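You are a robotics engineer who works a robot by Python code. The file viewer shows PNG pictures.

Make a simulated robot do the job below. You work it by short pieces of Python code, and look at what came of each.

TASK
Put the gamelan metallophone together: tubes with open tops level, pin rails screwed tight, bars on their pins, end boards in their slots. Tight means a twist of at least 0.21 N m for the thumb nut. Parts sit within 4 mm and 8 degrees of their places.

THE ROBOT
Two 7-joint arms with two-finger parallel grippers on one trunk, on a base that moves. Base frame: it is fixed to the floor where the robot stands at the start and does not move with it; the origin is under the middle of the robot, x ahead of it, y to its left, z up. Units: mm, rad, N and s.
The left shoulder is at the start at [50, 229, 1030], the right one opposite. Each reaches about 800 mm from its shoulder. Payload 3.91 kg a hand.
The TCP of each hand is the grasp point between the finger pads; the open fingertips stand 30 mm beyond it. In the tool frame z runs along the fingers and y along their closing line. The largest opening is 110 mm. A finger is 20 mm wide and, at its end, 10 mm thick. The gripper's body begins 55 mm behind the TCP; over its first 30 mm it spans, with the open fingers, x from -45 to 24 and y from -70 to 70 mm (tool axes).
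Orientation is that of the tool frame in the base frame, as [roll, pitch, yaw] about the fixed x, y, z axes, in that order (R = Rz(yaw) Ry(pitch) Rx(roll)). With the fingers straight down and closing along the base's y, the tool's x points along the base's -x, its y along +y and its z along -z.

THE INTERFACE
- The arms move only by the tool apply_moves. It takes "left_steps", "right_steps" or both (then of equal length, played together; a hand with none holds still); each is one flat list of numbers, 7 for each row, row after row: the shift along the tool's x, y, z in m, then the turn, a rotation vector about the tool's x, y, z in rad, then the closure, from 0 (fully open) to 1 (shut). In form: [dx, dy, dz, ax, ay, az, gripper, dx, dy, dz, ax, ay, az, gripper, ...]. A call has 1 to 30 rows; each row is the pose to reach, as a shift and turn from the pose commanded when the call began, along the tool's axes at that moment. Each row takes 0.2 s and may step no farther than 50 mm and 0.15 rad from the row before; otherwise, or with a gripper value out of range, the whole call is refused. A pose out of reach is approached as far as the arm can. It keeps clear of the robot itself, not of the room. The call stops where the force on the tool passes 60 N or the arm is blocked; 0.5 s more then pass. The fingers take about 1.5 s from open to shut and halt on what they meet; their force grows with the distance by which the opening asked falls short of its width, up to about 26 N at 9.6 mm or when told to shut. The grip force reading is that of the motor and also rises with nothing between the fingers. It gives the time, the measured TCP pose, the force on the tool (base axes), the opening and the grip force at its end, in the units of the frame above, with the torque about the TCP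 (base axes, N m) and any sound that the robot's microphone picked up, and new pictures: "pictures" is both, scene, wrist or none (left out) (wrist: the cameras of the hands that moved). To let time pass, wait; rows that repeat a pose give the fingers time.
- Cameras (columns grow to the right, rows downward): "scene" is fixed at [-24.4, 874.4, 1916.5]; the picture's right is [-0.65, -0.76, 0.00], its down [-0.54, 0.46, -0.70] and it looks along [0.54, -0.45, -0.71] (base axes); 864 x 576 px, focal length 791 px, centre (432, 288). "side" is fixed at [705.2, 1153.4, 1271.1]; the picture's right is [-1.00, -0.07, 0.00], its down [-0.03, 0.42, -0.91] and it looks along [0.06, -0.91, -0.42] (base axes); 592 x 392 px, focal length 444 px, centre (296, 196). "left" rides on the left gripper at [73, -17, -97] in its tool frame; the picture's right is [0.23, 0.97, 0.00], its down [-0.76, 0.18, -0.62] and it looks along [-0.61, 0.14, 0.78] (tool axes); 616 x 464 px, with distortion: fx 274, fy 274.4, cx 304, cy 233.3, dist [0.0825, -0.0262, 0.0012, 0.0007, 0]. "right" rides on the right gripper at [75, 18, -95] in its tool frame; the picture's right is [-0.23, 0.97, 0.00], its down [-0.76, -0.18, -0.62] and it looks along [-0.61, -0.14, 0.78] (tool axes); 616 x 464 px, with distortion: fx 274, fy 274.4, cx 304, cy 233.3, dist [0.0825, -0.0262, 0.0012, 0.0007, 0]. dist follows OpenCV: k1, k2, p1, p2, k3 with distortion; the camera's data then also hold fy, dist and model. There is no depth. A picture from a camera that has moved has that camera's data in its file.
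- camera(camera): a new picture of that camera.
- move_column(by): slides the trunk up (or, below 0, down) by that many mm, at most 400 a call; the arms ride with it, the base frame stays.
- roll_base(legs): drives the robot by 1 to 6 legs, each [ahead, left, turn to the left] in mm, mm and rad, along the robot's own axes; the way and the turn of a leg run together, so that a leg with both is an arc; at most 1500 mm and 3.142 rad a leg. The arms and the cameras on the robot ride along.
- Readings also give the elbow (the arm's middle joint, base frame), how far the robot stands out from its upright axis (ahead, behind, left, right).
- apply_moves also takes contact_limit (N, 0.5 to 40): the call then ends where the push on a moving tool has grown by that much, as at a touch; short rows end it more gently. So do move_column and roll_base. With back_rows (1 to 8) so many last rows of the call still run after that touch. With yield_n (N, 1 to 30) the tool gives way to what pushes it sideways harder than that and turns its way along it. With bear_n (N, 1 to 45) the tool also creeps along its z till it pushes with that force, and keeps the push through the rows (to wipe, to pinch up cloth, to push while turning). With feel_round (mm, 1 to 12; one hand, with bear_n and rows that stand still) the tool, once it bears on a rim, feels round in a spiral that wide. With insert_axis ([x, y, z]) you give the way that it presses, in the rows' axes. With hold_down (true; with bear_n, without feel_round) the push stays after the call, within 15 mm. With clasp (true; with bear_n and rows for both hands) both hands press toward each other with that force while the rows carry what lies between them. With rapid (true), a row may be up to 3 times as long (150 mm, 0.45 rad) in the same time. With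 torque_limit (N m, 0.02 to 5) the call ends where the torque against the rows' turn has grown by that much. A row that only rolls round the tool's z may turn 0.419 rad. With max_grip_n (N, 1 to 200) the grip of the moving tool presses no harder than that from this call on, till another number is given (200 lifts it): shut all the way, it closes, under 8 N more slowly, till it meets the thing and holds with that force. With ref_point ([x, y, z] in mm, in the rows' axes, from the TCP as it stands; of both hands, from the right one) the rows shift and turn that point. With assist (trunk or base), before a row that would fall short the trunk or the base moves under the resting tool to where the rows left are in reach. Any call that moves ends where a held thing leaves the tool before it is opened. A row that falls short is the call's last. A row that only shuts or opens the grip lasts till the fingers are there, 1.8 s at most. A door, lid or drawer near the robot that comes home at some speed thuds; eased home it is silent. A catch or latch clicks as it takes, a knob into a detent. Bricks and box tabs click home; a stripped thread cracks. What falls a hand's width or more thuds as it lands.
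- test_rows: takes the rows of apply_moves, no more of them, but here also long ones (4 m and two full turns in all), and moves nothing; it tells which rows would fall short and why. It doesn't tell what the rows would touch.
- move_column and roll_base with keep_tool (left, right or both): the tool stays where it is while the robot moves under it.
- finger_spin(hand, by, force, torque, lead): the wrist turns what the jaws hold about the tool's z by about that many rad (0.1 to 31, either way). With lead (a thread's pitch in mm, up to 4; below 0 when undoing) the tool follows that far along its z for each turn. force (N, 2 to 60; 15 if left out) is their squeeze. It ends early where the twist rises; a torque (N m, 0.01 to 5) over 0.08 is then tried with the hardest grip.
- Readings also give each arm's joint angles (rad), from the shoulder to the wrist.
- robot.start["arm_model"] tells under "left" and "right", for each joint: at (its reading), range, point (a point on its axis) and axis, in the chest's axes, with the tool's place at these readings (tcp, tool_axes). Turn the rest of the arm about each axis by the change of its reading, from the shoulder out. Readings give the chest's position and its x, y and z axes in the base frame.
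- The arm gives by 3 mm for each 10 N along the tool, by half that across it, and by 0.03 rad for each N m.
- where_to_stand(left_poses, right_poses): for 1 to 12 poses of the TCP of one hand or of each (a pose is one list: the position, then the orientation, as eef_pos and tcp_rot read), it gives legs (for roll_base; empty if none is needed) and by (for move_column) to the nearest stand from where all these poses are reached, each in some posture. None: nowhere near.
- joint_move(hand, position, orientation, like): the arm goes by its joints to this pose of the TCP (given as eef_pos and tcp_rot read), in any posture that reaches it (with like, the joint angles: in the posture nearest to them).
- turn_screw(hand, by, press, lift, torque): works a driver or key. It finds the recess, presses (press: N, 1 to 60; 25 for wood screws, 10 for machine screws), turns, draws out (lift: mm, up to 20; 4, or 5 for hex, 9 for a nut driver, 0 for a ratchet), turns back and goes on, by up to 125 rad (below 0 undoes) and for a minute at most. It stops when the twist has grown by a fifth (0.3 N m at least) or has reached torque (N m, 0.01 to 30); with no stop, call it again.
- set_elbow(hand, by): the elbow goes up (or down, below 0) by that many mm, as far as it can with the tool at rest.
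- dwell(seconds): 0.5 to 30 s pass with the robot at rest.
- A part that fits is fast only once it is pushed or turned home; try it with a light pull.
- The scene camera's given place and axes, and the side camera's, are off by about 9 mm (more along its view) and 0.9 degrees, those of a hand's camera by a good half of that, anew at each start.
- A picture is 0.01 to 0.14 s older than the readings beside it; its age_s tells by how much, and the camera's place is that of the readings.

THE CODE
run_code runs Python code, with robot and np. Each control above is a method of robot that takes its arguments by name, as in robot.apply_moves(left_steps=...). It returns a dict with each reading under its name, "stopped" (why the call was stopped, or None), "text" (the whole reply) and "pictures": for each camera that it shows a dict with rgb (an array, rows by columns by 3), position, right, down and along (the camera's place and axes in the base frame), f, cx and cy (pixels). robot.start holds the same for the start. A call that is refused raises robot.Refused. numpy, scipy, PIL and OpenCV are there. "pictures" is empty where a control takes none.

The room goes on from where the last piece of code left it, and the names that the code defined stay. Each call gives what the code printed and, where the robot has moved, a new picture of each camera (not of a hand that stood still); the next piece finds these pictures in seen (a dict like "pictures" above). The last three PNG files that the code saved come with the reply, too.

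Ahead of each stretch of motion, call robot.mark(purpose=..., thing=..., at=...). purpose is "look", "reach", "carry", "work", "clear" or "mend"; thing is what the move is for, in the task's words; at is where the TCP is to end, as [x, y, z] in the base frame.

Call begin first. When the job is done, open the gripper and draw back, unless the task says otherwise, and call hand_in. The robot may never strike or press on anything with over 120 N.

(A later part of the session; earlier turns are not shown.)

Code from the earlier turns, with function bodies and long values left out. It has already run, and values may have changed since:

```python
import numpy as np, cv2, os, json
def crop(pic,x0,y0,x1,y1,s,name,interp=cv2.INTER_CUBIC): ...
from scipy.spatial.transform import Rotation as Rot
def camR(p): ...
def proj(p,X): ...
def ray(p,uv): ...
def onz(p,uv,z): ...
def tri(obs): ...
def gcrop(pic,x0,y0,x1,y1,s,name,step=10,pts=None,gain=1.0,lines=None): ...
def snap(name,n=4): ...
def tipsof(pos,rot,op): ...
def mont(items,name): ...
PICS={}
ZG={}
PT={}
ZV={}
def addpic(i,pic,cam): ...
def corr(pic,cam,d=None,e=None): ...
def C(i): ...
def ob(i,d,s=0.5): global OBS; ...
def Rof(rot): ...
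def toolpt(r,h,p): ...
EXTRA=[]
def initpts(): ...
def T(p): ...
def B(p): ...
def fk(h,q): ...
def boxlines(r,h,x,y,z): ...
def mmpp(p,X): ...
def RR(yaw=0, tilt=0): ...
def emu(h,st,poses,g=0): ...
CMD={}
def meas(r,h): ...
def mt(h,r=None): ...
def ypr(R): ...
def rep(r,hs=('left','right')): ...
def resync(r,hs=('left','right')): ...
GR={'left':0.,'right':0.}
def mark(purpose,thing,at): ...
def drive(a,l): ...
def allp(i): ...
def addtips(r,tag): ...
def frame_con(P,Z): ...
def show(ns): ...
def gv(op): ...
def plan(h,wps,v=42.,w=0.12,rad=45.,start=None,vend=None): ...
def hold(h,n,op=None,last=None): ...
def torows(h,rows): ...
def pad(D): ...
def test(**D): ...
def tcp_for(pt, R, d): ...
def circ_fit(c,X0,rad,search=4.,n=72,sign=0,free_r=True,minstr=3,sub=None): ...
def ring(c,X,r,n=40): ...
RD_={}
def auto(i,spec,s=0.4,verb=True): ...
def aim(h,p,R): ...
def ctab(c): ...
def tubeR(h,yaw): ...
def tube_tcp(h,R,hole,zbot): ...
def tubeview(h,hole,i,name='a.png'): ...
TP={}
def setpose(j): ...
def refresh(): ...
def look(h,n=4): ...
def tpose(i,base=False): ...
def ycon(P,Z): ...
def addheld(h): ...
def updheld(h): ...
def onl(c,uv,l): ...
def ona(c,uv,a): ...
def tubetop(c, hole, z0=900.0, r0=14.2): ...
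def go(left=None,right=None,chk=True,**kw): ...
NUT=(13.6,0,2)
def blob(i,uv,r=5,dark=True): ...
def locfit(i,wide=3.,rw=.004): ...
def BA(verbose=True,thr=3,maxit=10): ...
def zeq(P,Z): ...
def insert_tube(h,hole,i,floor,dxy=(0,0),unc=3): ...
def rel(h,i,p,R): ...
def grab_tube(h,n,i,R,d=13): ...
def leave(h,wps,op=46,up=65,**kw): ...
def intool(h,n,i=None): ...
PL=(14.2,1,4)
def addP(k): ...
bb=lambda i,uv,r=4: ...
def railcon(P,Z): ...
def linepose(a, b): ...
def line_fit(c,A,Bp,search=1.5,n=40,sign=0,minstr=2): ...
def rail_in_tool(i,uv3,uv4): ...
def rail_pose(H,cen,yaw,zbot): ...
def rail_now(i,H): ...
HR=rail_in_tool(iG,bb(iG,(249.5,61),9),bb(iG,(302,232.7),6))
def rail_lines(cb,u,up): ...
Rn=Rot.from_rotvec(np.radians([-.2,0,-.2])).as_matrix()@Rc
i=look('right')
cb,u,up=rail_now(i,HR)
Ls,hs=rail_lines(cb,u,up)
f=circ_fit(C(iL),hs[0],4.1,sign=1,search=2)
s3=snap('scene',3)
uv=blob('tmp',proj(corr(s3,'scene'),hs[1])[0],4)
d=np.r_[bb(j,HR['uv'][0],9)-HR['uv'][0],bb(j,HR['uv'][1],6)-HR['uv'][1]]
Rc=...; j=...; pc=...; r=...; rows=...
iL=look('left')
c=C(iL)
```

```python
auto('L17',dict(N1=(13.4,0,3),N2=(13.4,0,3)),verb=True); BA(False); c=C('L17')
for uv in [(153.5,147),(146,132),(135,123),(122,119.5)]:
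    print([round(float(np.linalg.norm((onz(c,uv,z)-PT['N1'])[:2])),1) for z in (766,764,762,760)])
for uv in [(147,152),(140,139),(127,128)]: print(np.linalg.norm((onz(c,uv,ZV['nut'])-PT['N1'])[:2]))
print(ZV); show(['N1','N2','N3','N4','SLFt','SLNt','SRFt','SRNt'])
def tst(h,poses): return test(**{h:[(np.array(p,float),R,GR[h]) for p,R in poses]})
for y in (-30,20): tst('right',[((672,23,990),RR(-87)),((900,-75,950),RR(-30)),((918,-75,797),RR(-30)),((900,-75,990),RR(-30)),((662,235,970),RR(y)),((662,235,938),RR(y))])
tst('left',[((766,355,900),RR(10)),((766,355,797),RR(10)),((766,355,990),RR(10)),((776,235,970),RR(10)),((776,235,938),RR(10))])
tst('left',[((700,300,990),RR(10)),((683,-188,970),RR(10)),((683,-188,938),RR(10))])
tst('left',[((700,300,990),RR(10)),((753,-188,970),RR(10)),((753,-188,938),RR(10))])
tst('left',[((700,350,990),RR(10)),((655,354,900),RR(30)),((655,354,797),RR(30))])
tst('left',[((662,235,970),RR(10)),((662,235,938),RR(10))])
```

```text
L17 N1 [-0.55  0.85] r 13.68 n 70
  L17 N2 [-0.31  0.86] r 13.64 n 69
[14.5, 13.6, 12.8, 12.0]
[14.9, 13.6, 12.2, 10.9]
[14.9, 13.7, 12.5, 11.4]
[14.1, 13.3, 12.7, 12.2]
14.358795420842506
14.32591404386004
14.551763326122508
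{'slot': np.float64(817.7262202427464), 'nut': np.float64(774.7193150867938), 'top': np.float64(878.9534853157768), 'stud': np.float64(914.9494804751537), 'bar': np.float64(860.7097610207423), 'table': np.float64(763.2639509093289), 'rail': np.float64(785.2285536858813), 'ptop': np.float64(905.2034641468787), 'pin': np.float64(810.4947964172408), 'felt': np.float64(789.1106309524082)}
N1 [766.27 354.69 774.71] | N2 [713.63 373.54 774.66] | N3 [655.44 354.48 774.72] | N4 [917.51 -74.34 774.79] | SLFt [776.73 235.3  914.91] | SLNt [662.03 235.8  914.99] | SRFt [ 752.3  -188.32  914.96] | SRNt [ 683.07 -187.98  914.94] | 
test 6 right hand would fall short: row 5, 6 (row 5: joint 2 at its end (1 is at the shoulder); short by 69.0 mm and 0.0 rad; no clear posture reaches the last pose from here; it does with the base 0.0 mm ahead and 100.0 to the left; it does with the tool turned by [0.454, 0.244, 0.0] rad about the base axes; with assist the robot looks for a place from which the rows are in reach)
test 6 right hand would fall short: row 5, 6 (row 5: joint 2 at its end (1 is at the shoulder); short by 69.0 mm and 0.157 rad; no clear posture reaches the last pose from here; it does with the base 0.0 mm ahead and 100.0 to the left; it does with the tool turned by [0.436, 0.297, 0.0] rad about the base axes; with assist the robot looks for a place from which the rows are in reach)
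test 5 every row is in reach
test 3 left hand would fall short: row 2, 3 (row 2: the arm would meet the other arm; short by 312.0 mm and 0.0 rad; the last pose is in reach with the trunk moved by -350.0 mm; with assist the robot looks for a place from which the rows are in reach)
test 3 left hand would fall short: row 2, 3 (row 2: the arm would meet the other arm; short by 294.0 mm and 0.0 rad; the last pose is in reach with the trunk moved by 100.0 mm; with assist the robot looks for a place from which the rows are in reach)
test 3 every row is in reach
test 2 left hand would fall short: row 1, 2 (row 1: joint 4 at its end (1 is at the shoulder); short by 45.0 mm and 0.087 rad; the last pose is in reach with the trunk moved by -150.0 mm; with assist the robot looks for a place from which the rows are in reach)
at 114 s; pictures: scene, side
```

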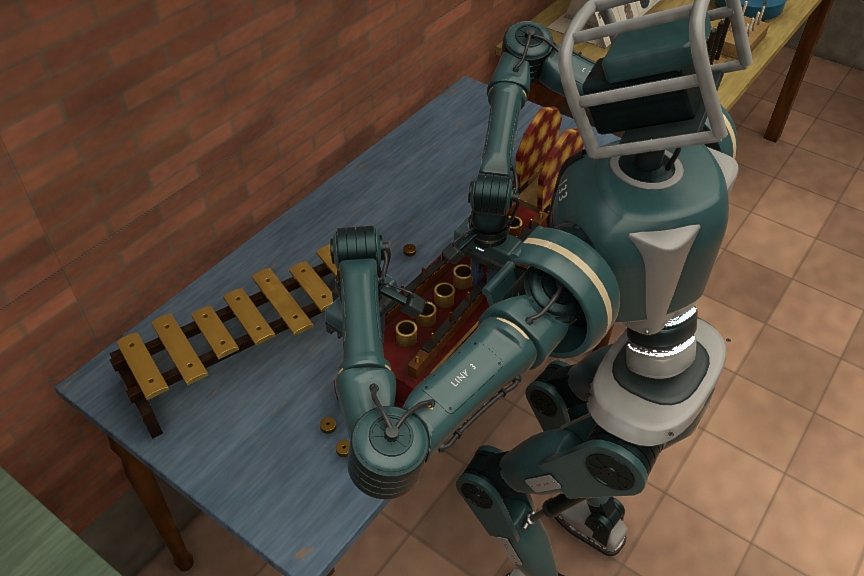

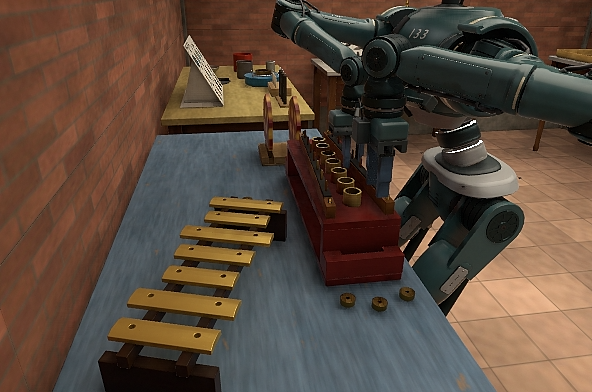

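```python
mark('clear','second pin rail',CMD['right'][0]+[120,-60,85])
o=hold('right',2,26); p0=CMD['right'][0]
r=go(right=o+plan('right',[(p0+[0,0,72],None,30),(p0+[130,-70,85],RR(-65),46)],start=o[-1],rad=30))
mark('reach','thumb nuts',(917,-74,840))
err={h:(mt(h)[0]-CMD[h][0]) for h in CMD}
r=drive(345,0)
for h in CMD: CMD[h]=(CMD[h][0]-.7*err[h],CMD[h][1])
n1=T(PT['N1']); n4=T(PT['N4']); RN1=RR(20); RN4=RR(-30)
pl=plan('left',[(n1+[-20,5,165],RN1,48),(n1+[0,0,58],RN1,48)],rad=50)
pr=plan('right',[(n4+[-20,5,200],RN4,48),(n4+[0,0,58],RN4,48)],rad=70)
r=go(left=pl,right=pr)
iL=look('left'); iR=look('right')
NH=(3.1,1,2.5)
def nutfit(c,X0,search=3):
    f=circ_fit(c,X0,13.9,sign=0,search=search); g=circ_fit(c,f['X'],3.1,sign=1,search=1.2)
    print('   outer',T(f['X']),round(f['r'],2),f['n'],'hole',g and (T(g['X']),round(g['r'],2),g['n'])); return f,g
ls=[]
for i,n in((iL,'N1'),(iR,'N4')):
    f,g=nutfit(C(i),PT[n]); print(n,T(PT[n])); ls.append((C(i),255,90,355,190,5,dict(gain=1.4,step=0,lines=[ring(C(i),f['X'],f['r']),ring(C(i),g['X'],g['r'])])))
mont(ls,'a.png')
```

```text
test 9 every row is in reach
t 116.8 stopped None chest [ 426.93  -29.78 1135.5 ] {}
  right [ 803.36  -45.39 1003.3 ] ypr [-64.97  -0.23  -0.44]  err [ 1.83  1.06 -1.1 ][0.02 0.49 0.03] F [-0.76  0.7   0.6 ] M [ 0.02 -0.   -0.01] op 46.3 gf 0.2 
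     q [1.817, 0.346, -1.649, 1.869, -1.339, 1.51, -0.496] elb [ 765.05 -344.51 1206.7 ]
  TEXT ["right joints allow a turn about the tool's z of: [4.189, -2.443]"]
leg [-81.81  30.09] 0.0
t 118.2 stopped None chest [ 345.07   -0.18 1135.9 ] {}
  left [629.84 333.11 987.8 ] ypr [-0.22 -0.46  0.49]  err [0. 0. 0.][0. 0. 0.] F [-0.44  0.31 -0.2 ] M [-0.02  0.01  0.05] op 44.5 gf 0.0 
     q [1.981, 1.557, -1.806, 2.386, -1.438, 1.698, -2.311] elb [ 419.57  541.59 1141.4 ]
  right [ 721.88  -16.39 1003.6 ] ypr [-64.97  -0.23  -0.44]  err [0. 0. 0.][0. 0. 0.] F [-1.41  0.54 -0.3 ] M [-0.03 -0.    0.  ] op 46.3 gf 0.1 
     q [1.817, 0.346, -1.649, 1.869, -1.339, 1.51, -0.496] elb [ 685.51 -315.56 1207.2 ]
test 10 every row is in reach
t 120.7 stopped None chest [ 344.97    0.67 1136.5 ] {}
  left [767.13 352.42 834.7 ] ypr [19.78  0.17 -0.03]  err [ 0.87 -2.27  1.99][ 0.03 -0.17 -0.22] F [-0.15  0.65 -0.3 ] M [-0.   -0.01 -0.02] op 48.6 gf 0.0 
     q [1.6, 1.169, -1.97, 1.813, -1.655, 1.204, -2.143] elb [ 531.35  506.45 1136.8 ]
  right [918.01 -74.63 831.3 ] ypr [-29.91  -0.06  -0.03]  err [ 0.49 -0.3  -1.49][-0.    0.07  0.09] F [-0.86  0.72 -0.9 ] M [ 0.04  0.02 -0.02] op 48.1 gf 0.1 
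     q [1.438, 0.195, -1.747, 0.977, -1.567, 1.332, -1.822] elb [ 698.21 -268.63 1093.6 ]
  TEXT ["left joints allow a turn about the tool's z of: [0.873, -5.061]", "right joints allow a turn about the tool's z of: [4.712, -1.047]"]
   outer [766.5  354.8  774.71] 13.67 72 hole (array([766.5 , 354.85, 774.71]), np.float64(3.16), 72)
N1 [766.27 354.69 774.71]
   outer [917.29 -74.42 774.79] 13.59 68 hole (array([916.93, -74.25, 774.79]), np.float64(3.44), 67)
N4 [917.51 -74.34 774.79]
at 121 s; pictures: scene, right, left, side, a.png
```

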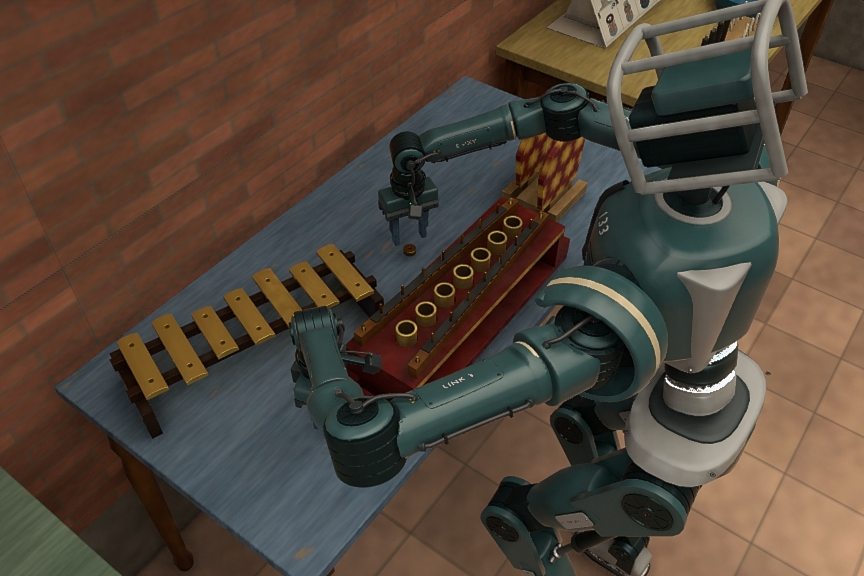

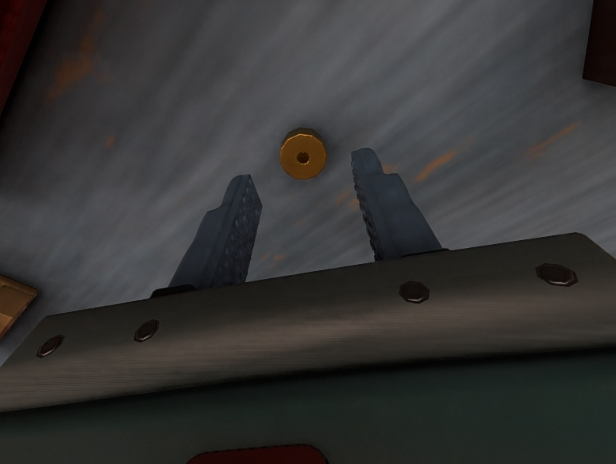

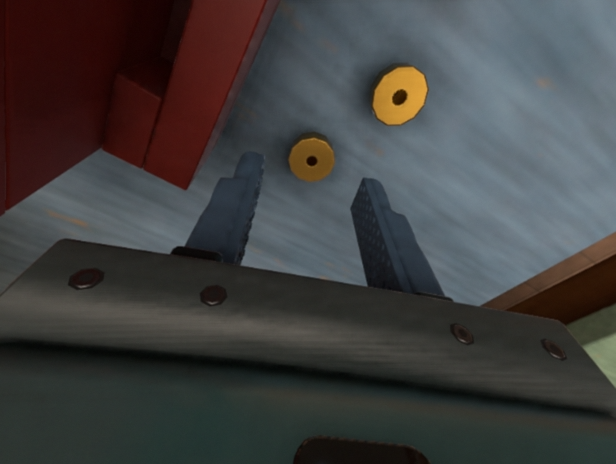

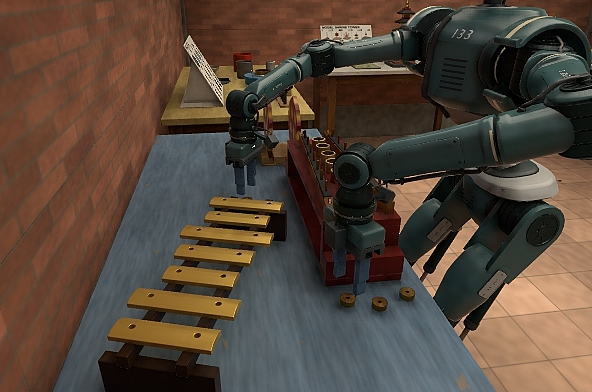

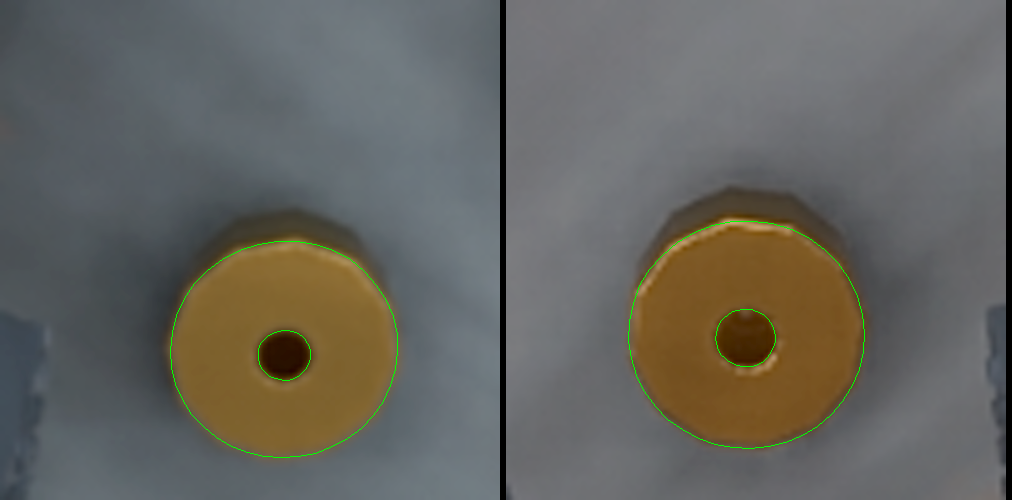

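```python
D={}
for h,i,n,R in(('left',iL,'N1',RN1),('right',iR,'N4',RN4)):
    f=circ_fit(C(i),PT[n],13.7,sign=0,search=3); p,Rc=rel(h,i,T(f['X'])+[0,0,22],R); pl=plan(h,[(p,Rc,40)],v=18); D[h]=pl+hold(h,1,0,pl[-1])
r=go(**D)
NUTH={}
def nut_in_tool(h,i=None,name=None):
    i=i or look(h); c=C(i); p,R=tpose(i); X0=B(p+R@np.array([0,0,22.]))
    f=circ_fit(c,X0,13.7,sign=0,search=3,sub=lambda u:abs(u@R[:,1])<.93)
    g=circ_fit(c,f['X'],3.15,sign=1,search=1.0)
    o=c['position']; X=T(o+(f['X']-o)*13.65/f['r']); Xh=T(o+(g['X']-o)*13.65/f['r'])
    NUTH[h]=dict(c=R.T@((X+Xh)/2-p),u=R.T@np.array([0,0,1.]),uv=g['uv'],img=i)
    print(h,'r',round(f['r'],2),f['n'],round(g['r'],2),'outer',R.T@(X-p),'hole',R.T@(Xh-p),'unscaled',R.T@(T(f['X'])-p),'tcp z-nut',p[2]-ZV['nut'])
    return (c,250,130,360,240,5,dict(gain=1.5,step=0,lines=[ring(c,f['X'],f['r']),ring(c,g['X'],g['r'])]))
mont([nut_in_tool('left'),nut_in_tool('right')],'a.png')
```

```text
test 5 every row is in reach
t 122.5 stopped None chest [ 344.94    0.58 1136.5 ] {}
  left [767.55 355.   798.2 ] ypr [20.35 -0.34 -0.26]  err [ 0.8  -1.33  3.67][-0.36  0.12  0.12] F [ 0.22 -0.36  0.  ] M [0.   0.02 0.  ] op 25.3 gf 26.3 
     q [1.515, 1.131, -1.986, 1.745, -1.677, 1.119, -2.147] elb [ 542.3   500.23 1119.7 ]
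  right [917.61 -73.72 796.5 ] ypr [-29.91  -0.17  -0.03]  err [ 0.75  0.58 -1.28][0.09 0.26 0.18] F [ 0.2  -0.46  0.6 ] M [0.03 0.01 0.01] op 26.8 gf 25.7 
     q [1.375, 0.164, -1.763, 0.908, -1.587, 1.278, -1.85] elb [ 697.14 -258.09 1072.7 ]
  TEXT ["left joints allow a turn about the tool's z of: [0.873, -5.061]", "right joints allow a turn about the tool's z of: [4.712, -1.047]"]
left r 13.57 51 3.11 outer [ 0.03  0.06 22.71] hole [-0.02  0.07 22.71] unscaled [ 0.43 -0.04 22.  ] tcp z-nut 23.4557231039106
right r 13.66 50 3.31 outer [-0.42  0.03 21.95] hole [-0.37 -0.04 21.95] unscaled [-0.45  0.03 22.  ] tcp z-nut 21.978137594179316
at 123 s; pictures: scene, right, left, side, a.png
```

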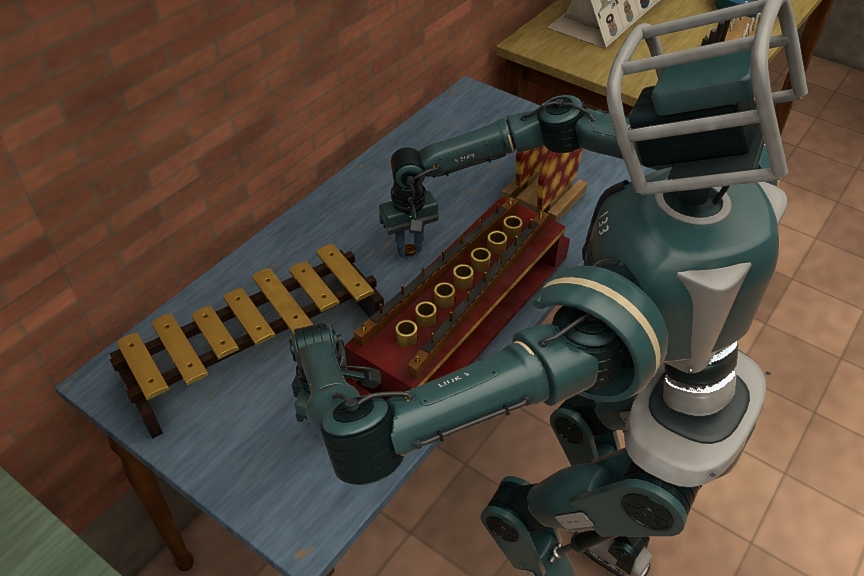

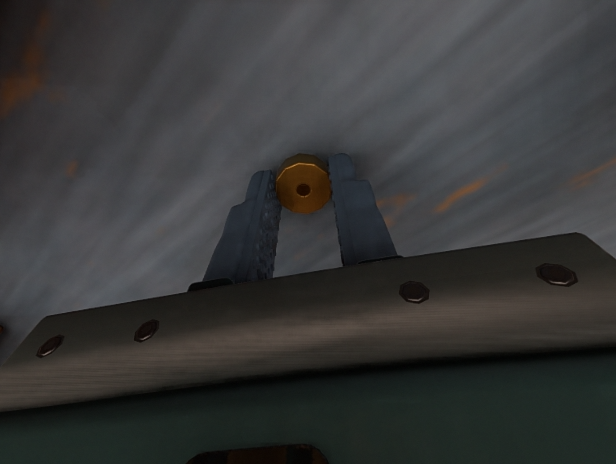

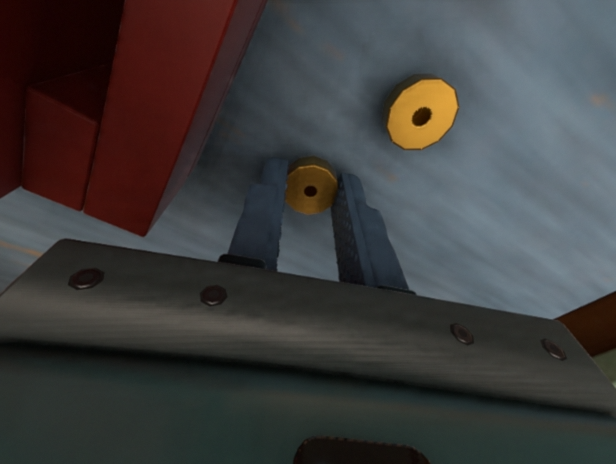

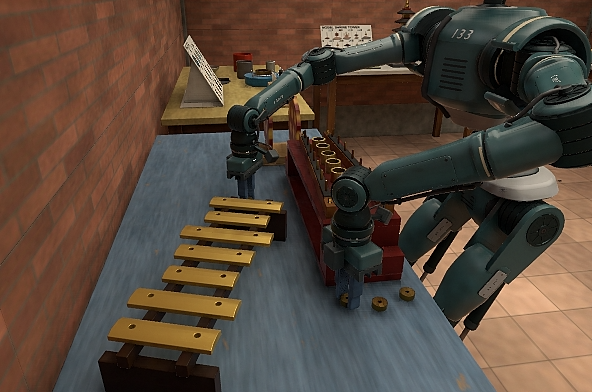

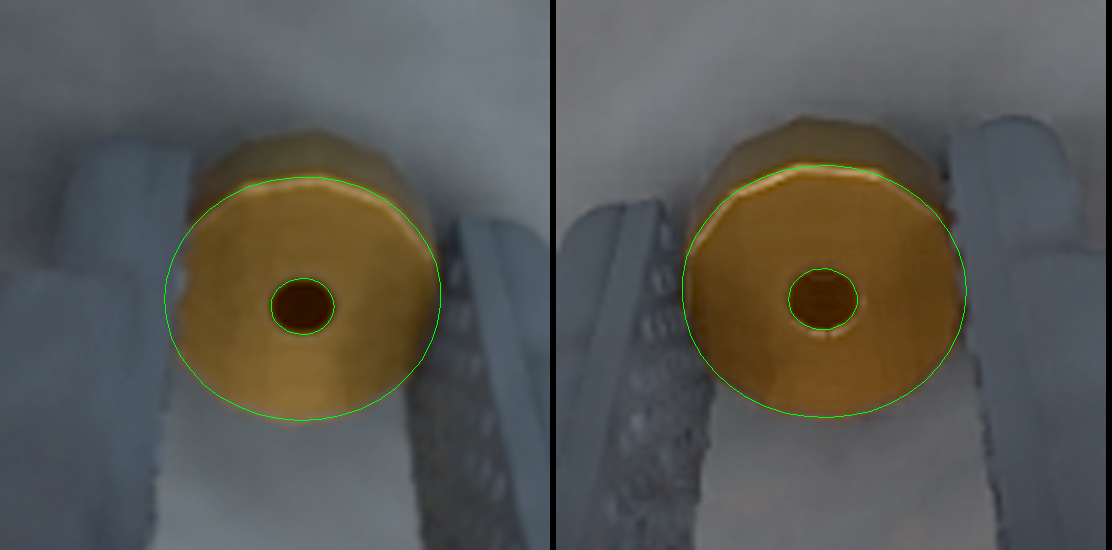

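```python
NT=11.
def nut_pose(h,stud,yaw,gap):
    R=RR(yaw); top=T(PT[stud])+[0,0,gap+NT]; return top-R@NUTH[h]['c'],R
p,R=nut_pose('left','SLFt',160,6); p0=CMD['left'][0]; e=mt('left')[0]-CMD['left'][0]
pl=plan('left',[(p0+[0,0,185],RR(85)),(p-.6*e+[0,5,26],RR(150)),(p-.6*e,R)],rad=[60,20],w=.14)
p,R=nut_pose('right','SRNt',30,6); p0=CMD['right'][0]
pr=plan('right',[(p0+[0,0,190],RR(-10)),(p+[10,3,30],RR(26)),(p-[1.2,.5,0],R)],rad=[70,22],w=.14)
mark('carry','thumb nuts',nut_pose('left','SLFt',160,0)[0])
r=go(left=pl,right=pr)
iL=look('left'); iR=look('right'); addP(6)
STUD=(2.,-1,2.5)
auto(iL,dict(P1=PL,P2=PL,P3=PL,SLNt=STUD,N2=NUT,N3=NUT)); auto(iR,dict(P7=PL,P6=PL,P5=PL,SRFt=STUD))
gcrop(C(iL),0,0,616,300,2,'a.png',gain=1.4,step=20,pts=allp(iL)); gcrop(C(iR),0,0,616,300,2,'b.png',gain=1.4,step=20,pts=allp(iR))
```

```text
test 20 every row is in reach
t 127.0 stopped None chest [ 344.86   -0.23 1135.1 ] {}
  left [775.83 235.16 954.9 ] ypr [159.81   0.11  -0.09]  err [-0.44 -1.    2.48][ 0.13  0.08 -0.19] F [-0.46 -0.2  -0.5 ] M [ 0.04 -0.04  0.  ] op 25.4 gf 25.7 
     q [1.848, 0.927, -1.885, 1.92, -1.445, 1.433, 0.602] elb [ 588.25  466.69 1186.4 ]
  right [ 680.8 -186.4  952.6] ypr [29.86 -0.17 -0.26]  err [-0.73  2.27 -1.28][-0.31  0.02 -0.14] F [ 0.87  0.61 -0.7 ] M [ 0.03 -0.02  0.  ] op 26.8 gf 26.1 
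     q [1.7, 0.965, -1.684, 2.288, -1.52, 1.52, -2.34] elb [ 589.72 -473.17 1159.4 ]
  TEXT ["left joints allow a turn about the tool's z of: [3.491, -2.443]", "right joints allow a turn about the tool's z of: [5.236, -0.524]"]
  L45 P1 [ 0.32 -0.08] r 14.61 n 32
  L45 P2 [ 0.6  -0.48] r 14.09 n 72
  L45 P3 [ 0.65 -0.28] r 14.12 n 71
  L45 SLNt failed None
  L45 N2 [ 0.  -0.6] r 13.29 n 68
  L45 N3 [-0.11 -0.63] r 13.26 n 51
  R46 P7 failed 19
  R46 P6 [ 0.1  -0.27] r 14.27 n 38
  R46 P5 failed None
  R46 SRFt failed 17
at 127 s; pictures: scene, right, left, side, a.png, b.png
```

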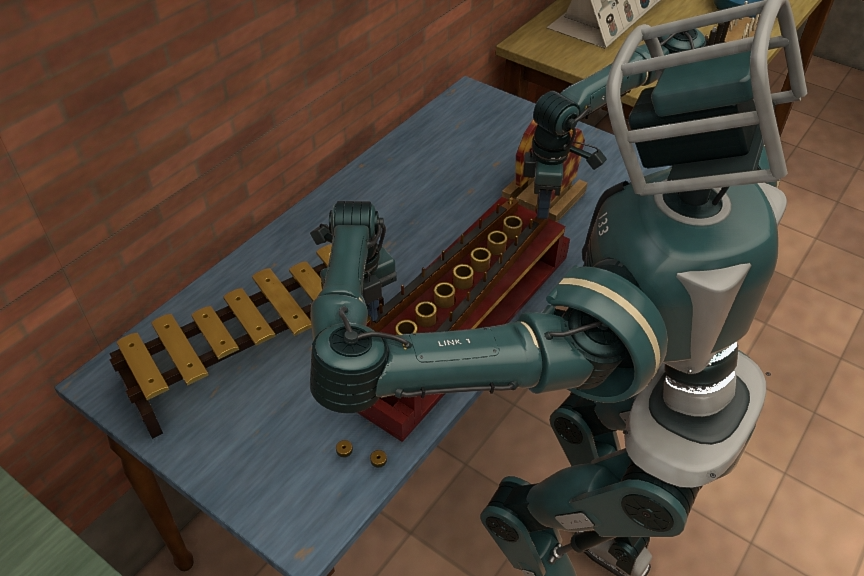

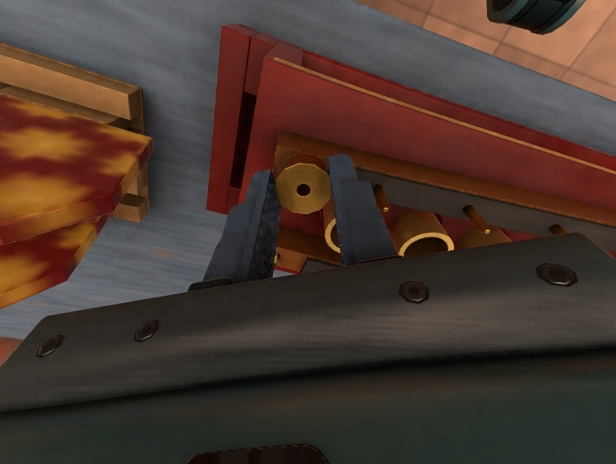

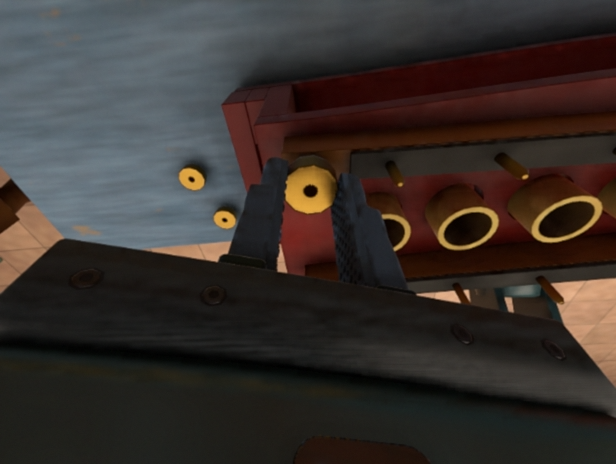

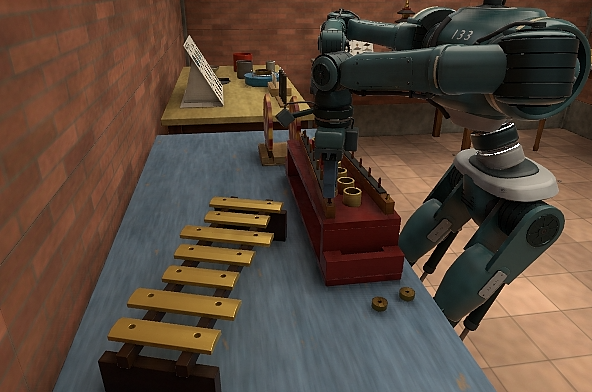

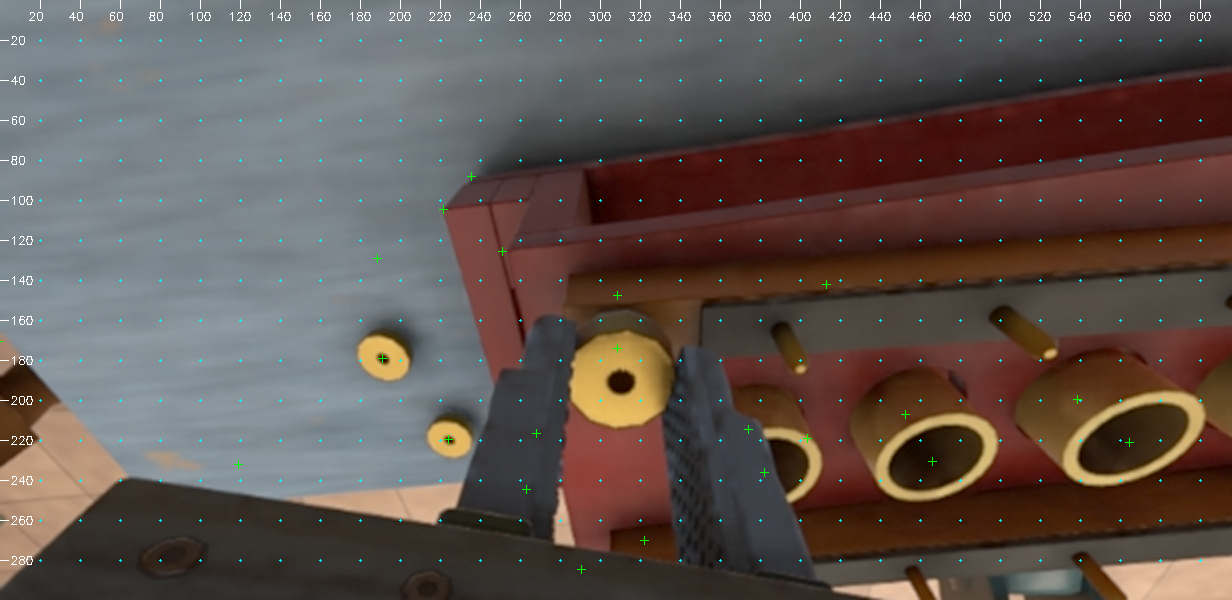

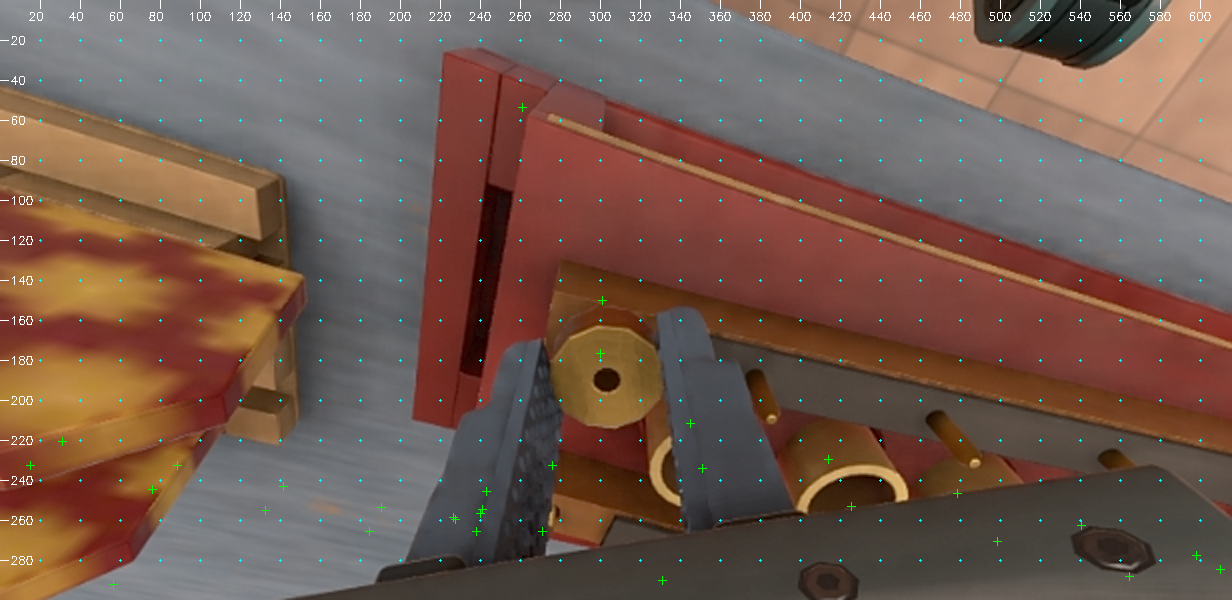

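```python
mont([(C('R46'),195,15,300,225,4,dict(gain=1.6)),(C('L22'),150,150,250,250,5,dict(gain=1.6)),(C('R24'),60,110,160,210,5,dict(gain=1.6))],'a.png')
mont([(C('R39'),520,140,600,215,6,dict(gain=1.6)),(C('R36'),440,120,520,260,5,dict(gain=1.6))],'b.png')
mont([(C('R46'),365,175,500,245,5,dict(gain=1.6)),(C('L45'),380,145,535,195,4,dict(gain=1.6))],'c.png')
```

```text
at 127 s; pictures: a.png, b.png, c.png
```

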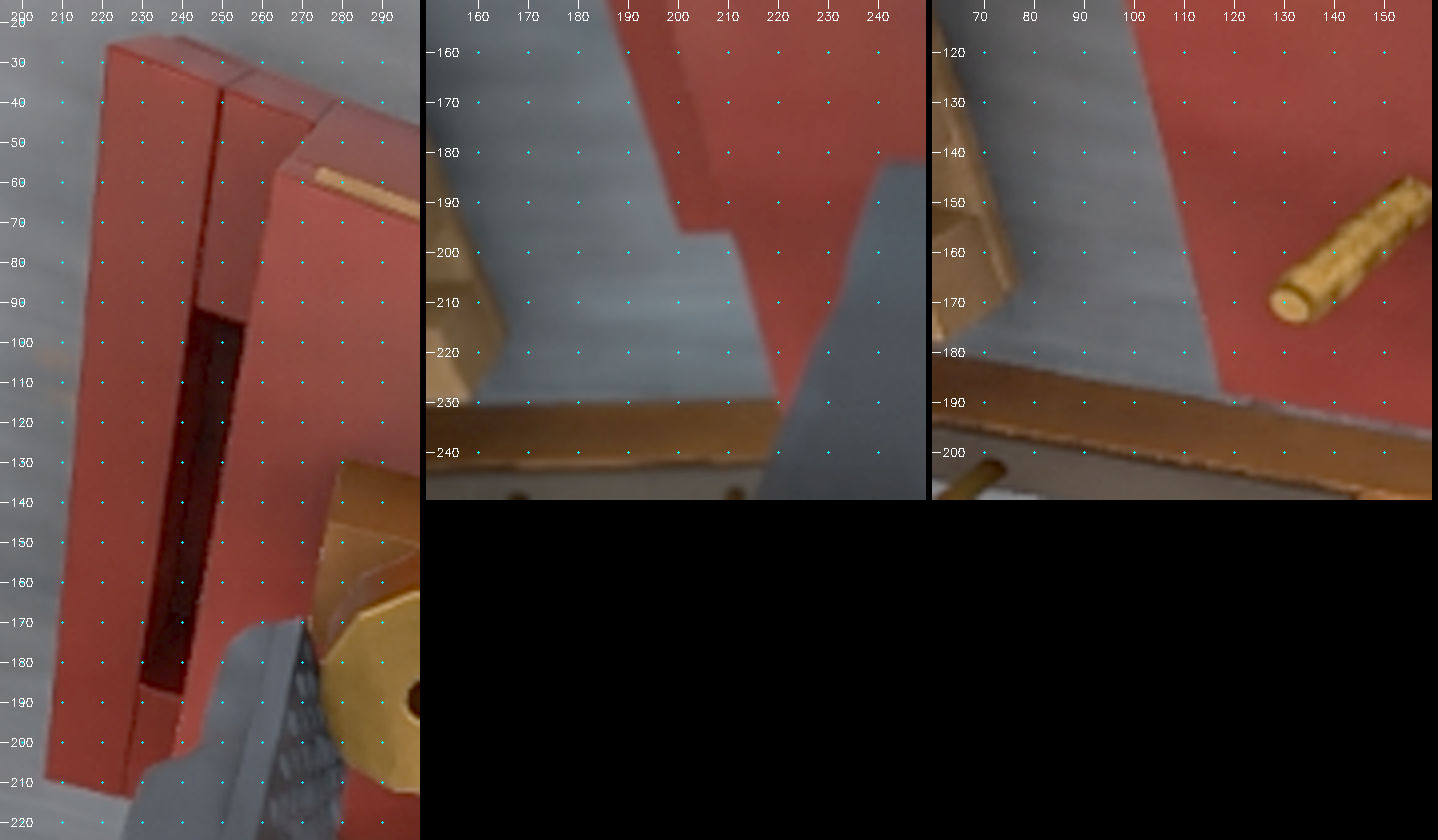

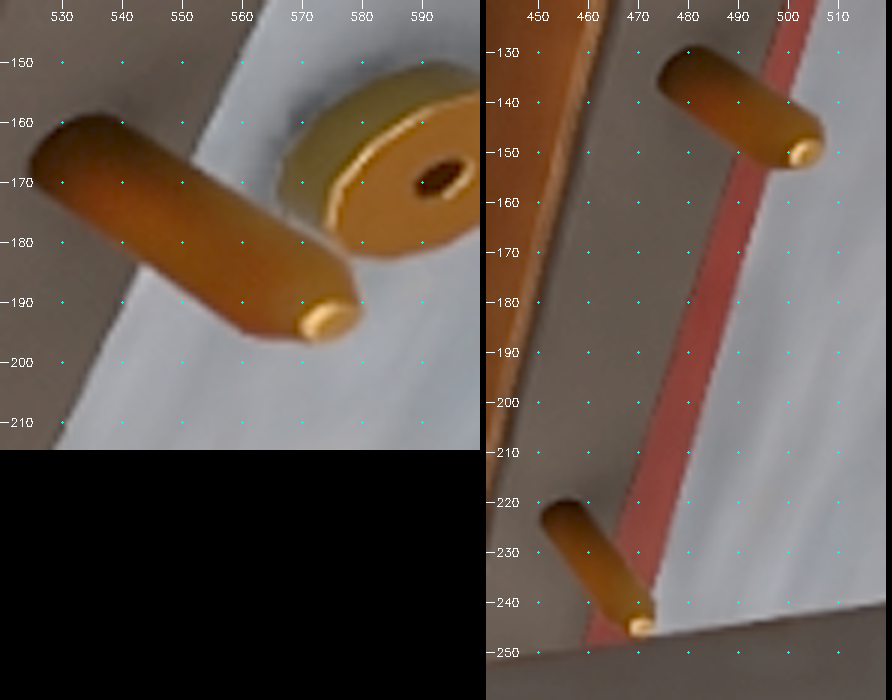

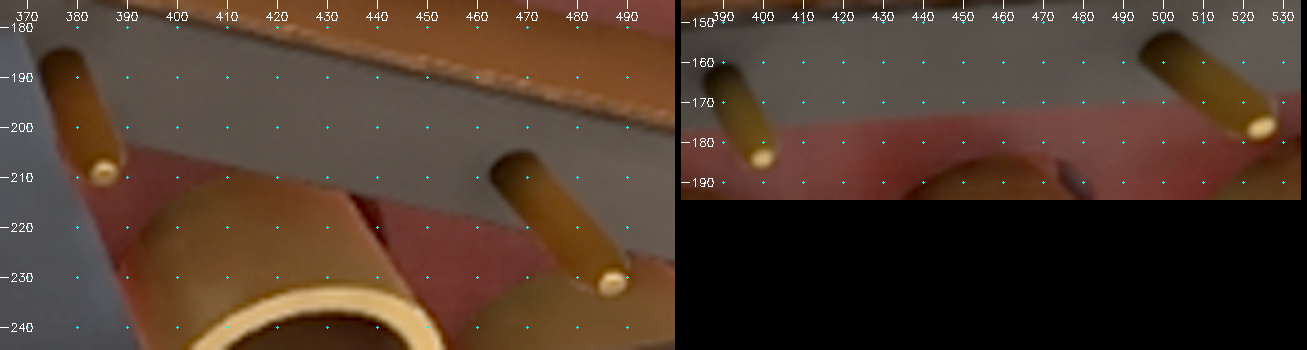

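```python
ob('R46',dict(KRn=(221.5,25.7),KRf=(205.6,209.3),FRn=(263,56.5),ORn=(242.6,91.2),ORf=(229,185.3)),.6); ob('R46',dict(Q7=(385.4,209),Q6=(487,231.3)),.4)
ob('sd0',dict(FRn=None))
ob('L22',dict(KRf=(200.3,196.2)),.6); ob('R24',dict(FRf=(117.5,188.7)),.6)
ob('L40',dict(OLn=(293.7,59.3),OLf=(276.5,154.5),KLn=(328.5,13.5),KLf=(289.7,187.5),F1=bb('L40',(122,210.5))),.6)
ob('L45',dict(KLf=(221.8,104.3),P1=None),.6); ob('L45',dict(F1=(399.8,184),F2=(524.6,176.2)),.4)
ob('R39',dict(F4=(574.8,193.2),Q3=bb('R39',HR['uv'][0],9),Q4=bb('R39',HR['uv'][1],6)),.5); auto('R39',dict(P4=PL,P3=PL,N4=(13.6,0,3)))
ob('R36',dict(F4=(503.3,150),F5=(470.4,245)),.5)
for n in('KRn','KRf','ORn','ORf','OLn','OLf'): ZG[n]='slot'
for k in range(1,8): ZG[f'F{k}']=ZG[f'Q{k}']='mpin'
ZV['mpin']=929.5
def sym_con(P,Z):
    H=np.array([P[f'H{i}'][:2] for i in range(1,8)]); c=H.mean(0); d=H[0]-H[6]; u=d/np.linalg.norm(d); n=np.array([u[1],-u[0]]); r=[]
    co=lambda x:np.abs([(P[x][:2]-c)@u,(P[x][:2]-c)@n])
    for grp in(('KLf','KLn','KRf','KRn'),('OLn','OLf','ORn','ORf'),('FLf','FRf','FRn')):
        v=np.array([co(x) for x in grp]); r+=list(((v-v.mean(0))/.15).ravel())
    r.append((co('KLf')[1]-co('FLf')[1])/.2)
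    for s in 'FQ':
        ks=np.array([k for k in range(1,8) if f'{s}{k}' in P])
        if len(ks)>1:
            X=np.array([P[f'{s}{k}'][:2] for k in ks]); kk=ks-ks.mean(); dd=kk@(X-X.mean(0))/(kk@kk)
            r+=list(((X-X.mean(0)-np.outer(kk,dd))/.1).ravel())+[(np.linalg.norm(dd)-np.linalg.norm(d)/6*1.0015)/.06]
            for nm,k in((('SLFt' if s=='F' else 'SLNt'),4-212.2/56),(('SRFt' if s=='F' else 'SRNt'),4+212.2/56)):
                r+=list((X.mean(0)+(k-ks.mean())*dd-P[nm][:2])/.8)
    return r
EXTRA[:]=[frame_con,ycon,zeq,railcon,sym_con]
refresh(); BA()
show(['SLFt','SLNt','SRFt','SRNt','F1','F2','F4','F5','Q3','Q4','Q6','Q7','P6','OLn','OLf','ORn','ORf','FLf','FRf','KLf','KRn'])
def nut_off(h,i,stud):
    p,R=tpose(i); X=p+R@NUTH[h]['c']; d=X-T(PT[stud])-[0,0,NT]; print(h,'nut - stud',d,'ypr',ypr(R),'corr',p-T(TP[i][0])); return d
dL=nut_off('left',iL,'SLFt'); dR=nut_off('right',iR,'SRNt')
```

```text
R39 P4 [ 0.18 -0.84] r 14.34 n 72
  R39 P3 [ 0.17 -0.9 ] r 14.34 n 38
  R39 N4 [ 0.04 -0.53] r 13.85 n 56
  big L0f l0mm [1.35 2.73]
rms 0.4 2
scene [ -3.69   5.36 -11.69] [ 1.15 -0.3   0.15] +- [1.47 1.35 1.11] [0.06 0.06 0.04]
side [-3.8  -0.45 -8.24] [0.65 0.07 0.31] +- [0.85 0.79 0.91] [0.05 0.05 0.05]
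left [-1.48  4.54  2.82] [0.55 0.28 0.33] +- [0.26 0.3  0.38] [0.08 0.06 0.06]
right [0.69 9.14 9.04] [-0.04  0.12  0.18] +- [0.24 0.3  0.39] [0.08 0.06 0.06]
{'bar': (860.7, 0.4), 'felt': (789.0, 0.7), 'mpin': (930.7, 0.5), 'nut': (774.8, 0.5), 'pin': (810.4, 0.6), 'ptop': (905.2, 0.4), 'rail': (785.1, 0.5), 'slot': (818.6, 0.6), 'stud': (915.0, 0.4), 'table': (763.6, 0.9), 'top': (879.0, 0.4)}
SLFt [776.67 235.26 914.92] | SLNt [662.14 235.76 915.02] | SRFt [ 752.3  -188.19  914.96] | SRNt [ 683.13 -187.83  914.94] | F1 [773.52 191.22 930.72] | F2 [770.38 135.36 930.72] | F4 [764.1   23.64 930.76] | F5 [760.92 -32.26 930.76] | Q3 [669.86  79.59 930.74] | Q4 [672.56  23.75 930.69] | Q6 [677.94 -88.02 930.75] | Q7 [ 680.59 -143.9   930.7 ] | P6 [718.37 -88.74 905.16] | OLn [678.76 283.84 818.58] | OLf [760.41 283.49 818.57] | ORn [ 676.73 -236.21  818.59] | ORf [ 758.36 -236.54  818.59] | FLf [794.04 267.76 878.95] | FRf [ 792.23 -220.95  878.99] | KLf [793.99 302.24 818.56] | KRn [ 643.25 -254.91  818.58] | 
left nut - stud [-0.44 -0.16  6.94] ypr [159.82   0.1   -0.08] corr [0.02 0.63 0.3 ]
right nut - stud [-1.32  1.27  4.83] ypr [29.86 -0.29 -0.17] corr [ 0.5  -0.34 -0.18]
at 127 s; pictures: none, as the robot has not moved
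```

```python
def set_nut(h,d,deep=6):
    pc,Rc=CMD[h]; pc=pc-[d[0],d[1],0]; g=d[2]
    zs=[g*.35,g-2]+list(np.arange(g-1,g+deep+.1,1.))
    return go(**{h:[(pc+[0,0,-z],Rc,1.) for z in zs]},contact_limit=4)
r=set_nut('left',dL)
def lookL():
    i=look('left'); auto(i,dict(P2=PL,P3=PL,N2=NUT),verb=False)
    for n in('F1','F2'):
        uv=proj(C(i),PT[n])[0]
        if 5<uv[0]<610: ob(i,{n:bb(i,uv,6)},.4)
    locfit(i,1.3,.0025); return i
i=lookL(); nut_off('left',i,'SLFt'); print(blob(i,NUTH['left']['uv'],9),blob(iL,NUTH['left']['uv'],9))
gcrop(C(i),230,120,430,240,5,'a.png',gain=1.4,step=0)
```

```text
test 10 every row is in reach
t 128.8 stopped stopped in row 7 (left hand): the force on the tool changed by as much as was asked; the commanded pose now lies on the row's line, as far along as the tool got chest [ 344.86   -0.23 1135.1 ] {}
  left [776.68 235.27 947.3 ] ypr [160.38   0.06   0.03]  err [-0.03 -1.06  0.  ][-0.01  0.07  0.38] F [ 0.19 -0.05 -0.5 ] M [-0.02  0.    0.  ] op 25.4 gf 26.2 
     q [1.833, 0.925, -1.89, 1.916, -1.459, 1.417, 0.609] elb [ 588.33  465.74 1182.5 ]
  TEXT ["left joints allow a turn about the tool's z of: [3.491, -2.443]"]
L47 pose corr [ 0.22  0.05 -0.46] [ 0.03 -0.04 -0.05] res {'P2': (-0.0, 0.0), 'P3': (-0.0, 0.0), 'N2': (-0.0, -0.1), 'F1': (0.1, 0.1), 'F2': (-0.0, -0.1)}
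left nut - stud [-0.04 -0.13 -1.16] ypr [160.26   0.09  -0.03] corr [ 0.22  0.05 -0.46]
[310.09 190.51] [310.09 190.57]
at 129 s; pictures: scene, left, side, a.png
```

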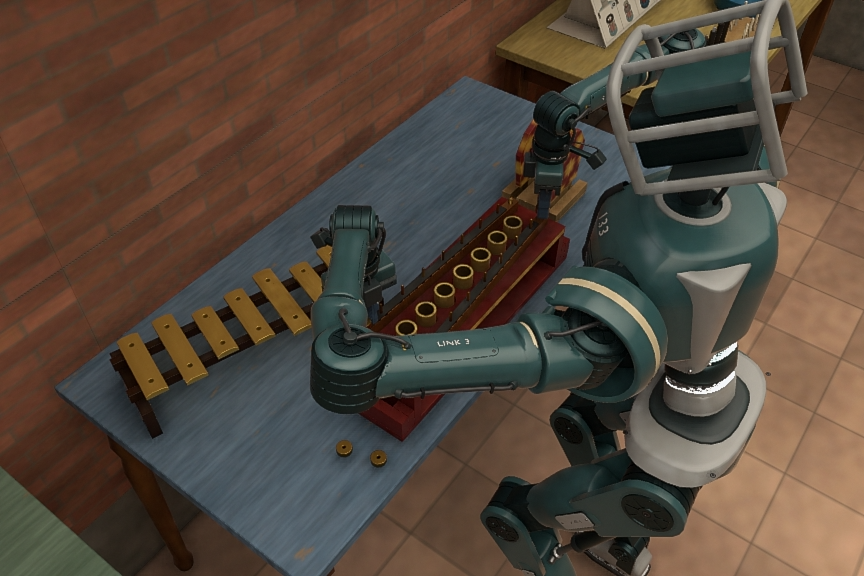

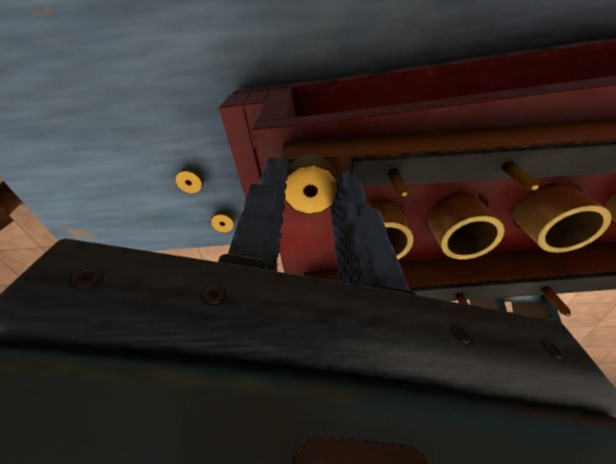

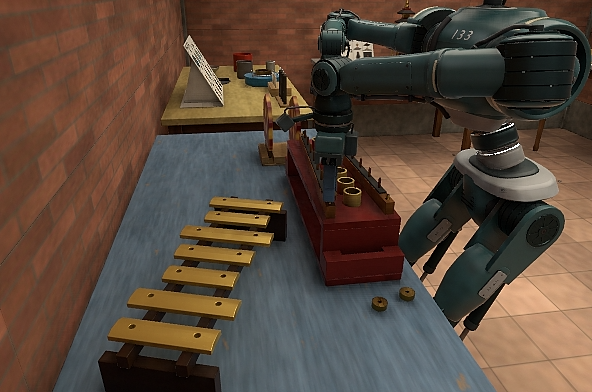

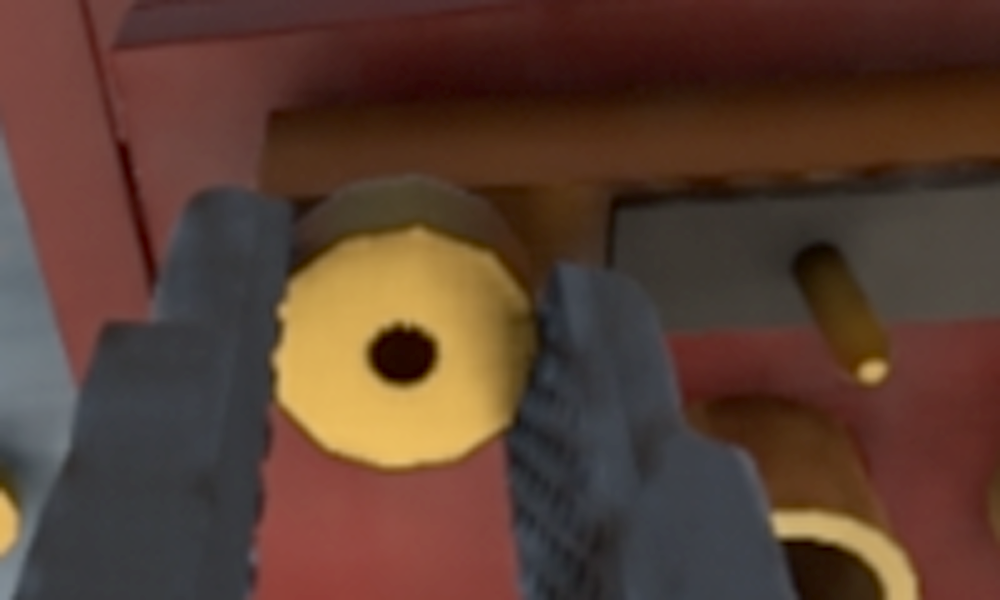

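```python
def start_thread(h,ang=3.0,n=9,f=4):
    pc,Rc=CMD[h]; z0=mt(h)[0][2]
    rows=[(pc,Rc@Rot.from_rotvec([0,0,ang*k/n]).as_matrix(),1.) for k in range(1,n+1)]
    r=go(**{h:rows},bear_n=f); print('sank',z0-mt(h)[0][2]); return r
mark('work','thumb nut',CMD['left'][0]-[0,0,7])
r=start_thread('left')
i=look('left'); auto(i,dict(P1=PL,P2=PL,SLNt=STUD)); gcrop(C(i),0,0,616,300,2,'a.png',gain=1.4,step=20,pts=allp(i))
print(blob(i,NUTH['left']['uv'],9))
```

```text
test 9 every row is in reach
t 131.1 stopped None chest [ 344.73   -0.3  1135.1 ] {}
  left [776.68 235.27 946.8 ] ypr [-12.02   0.11  -0.03]  err [0. 0. 0.][0. 0. 0.] F [-0.36 -0.63  1.6 ] M [0.02 0.03 0.02] op 25.4 gf 26.0 
     q [1.695, 0.948, -1.719, 1.918, -1.52, 1.499, -2.391] elb [ 588.09  470.33 1157.8 ]
  TEXT ["left joints allow a turn about the tool's z of: [0.524, -5.411]"]
sank 0.5
  L48 P1 [-0.03  1.06] r 14.27 n 53
  L48 P2 [-0.82  1.18] r 14.26 n 46
  L48 SLNt failed None
[310.01 190.59]
at 131 s; pictures: scene, left, side, a.png
```

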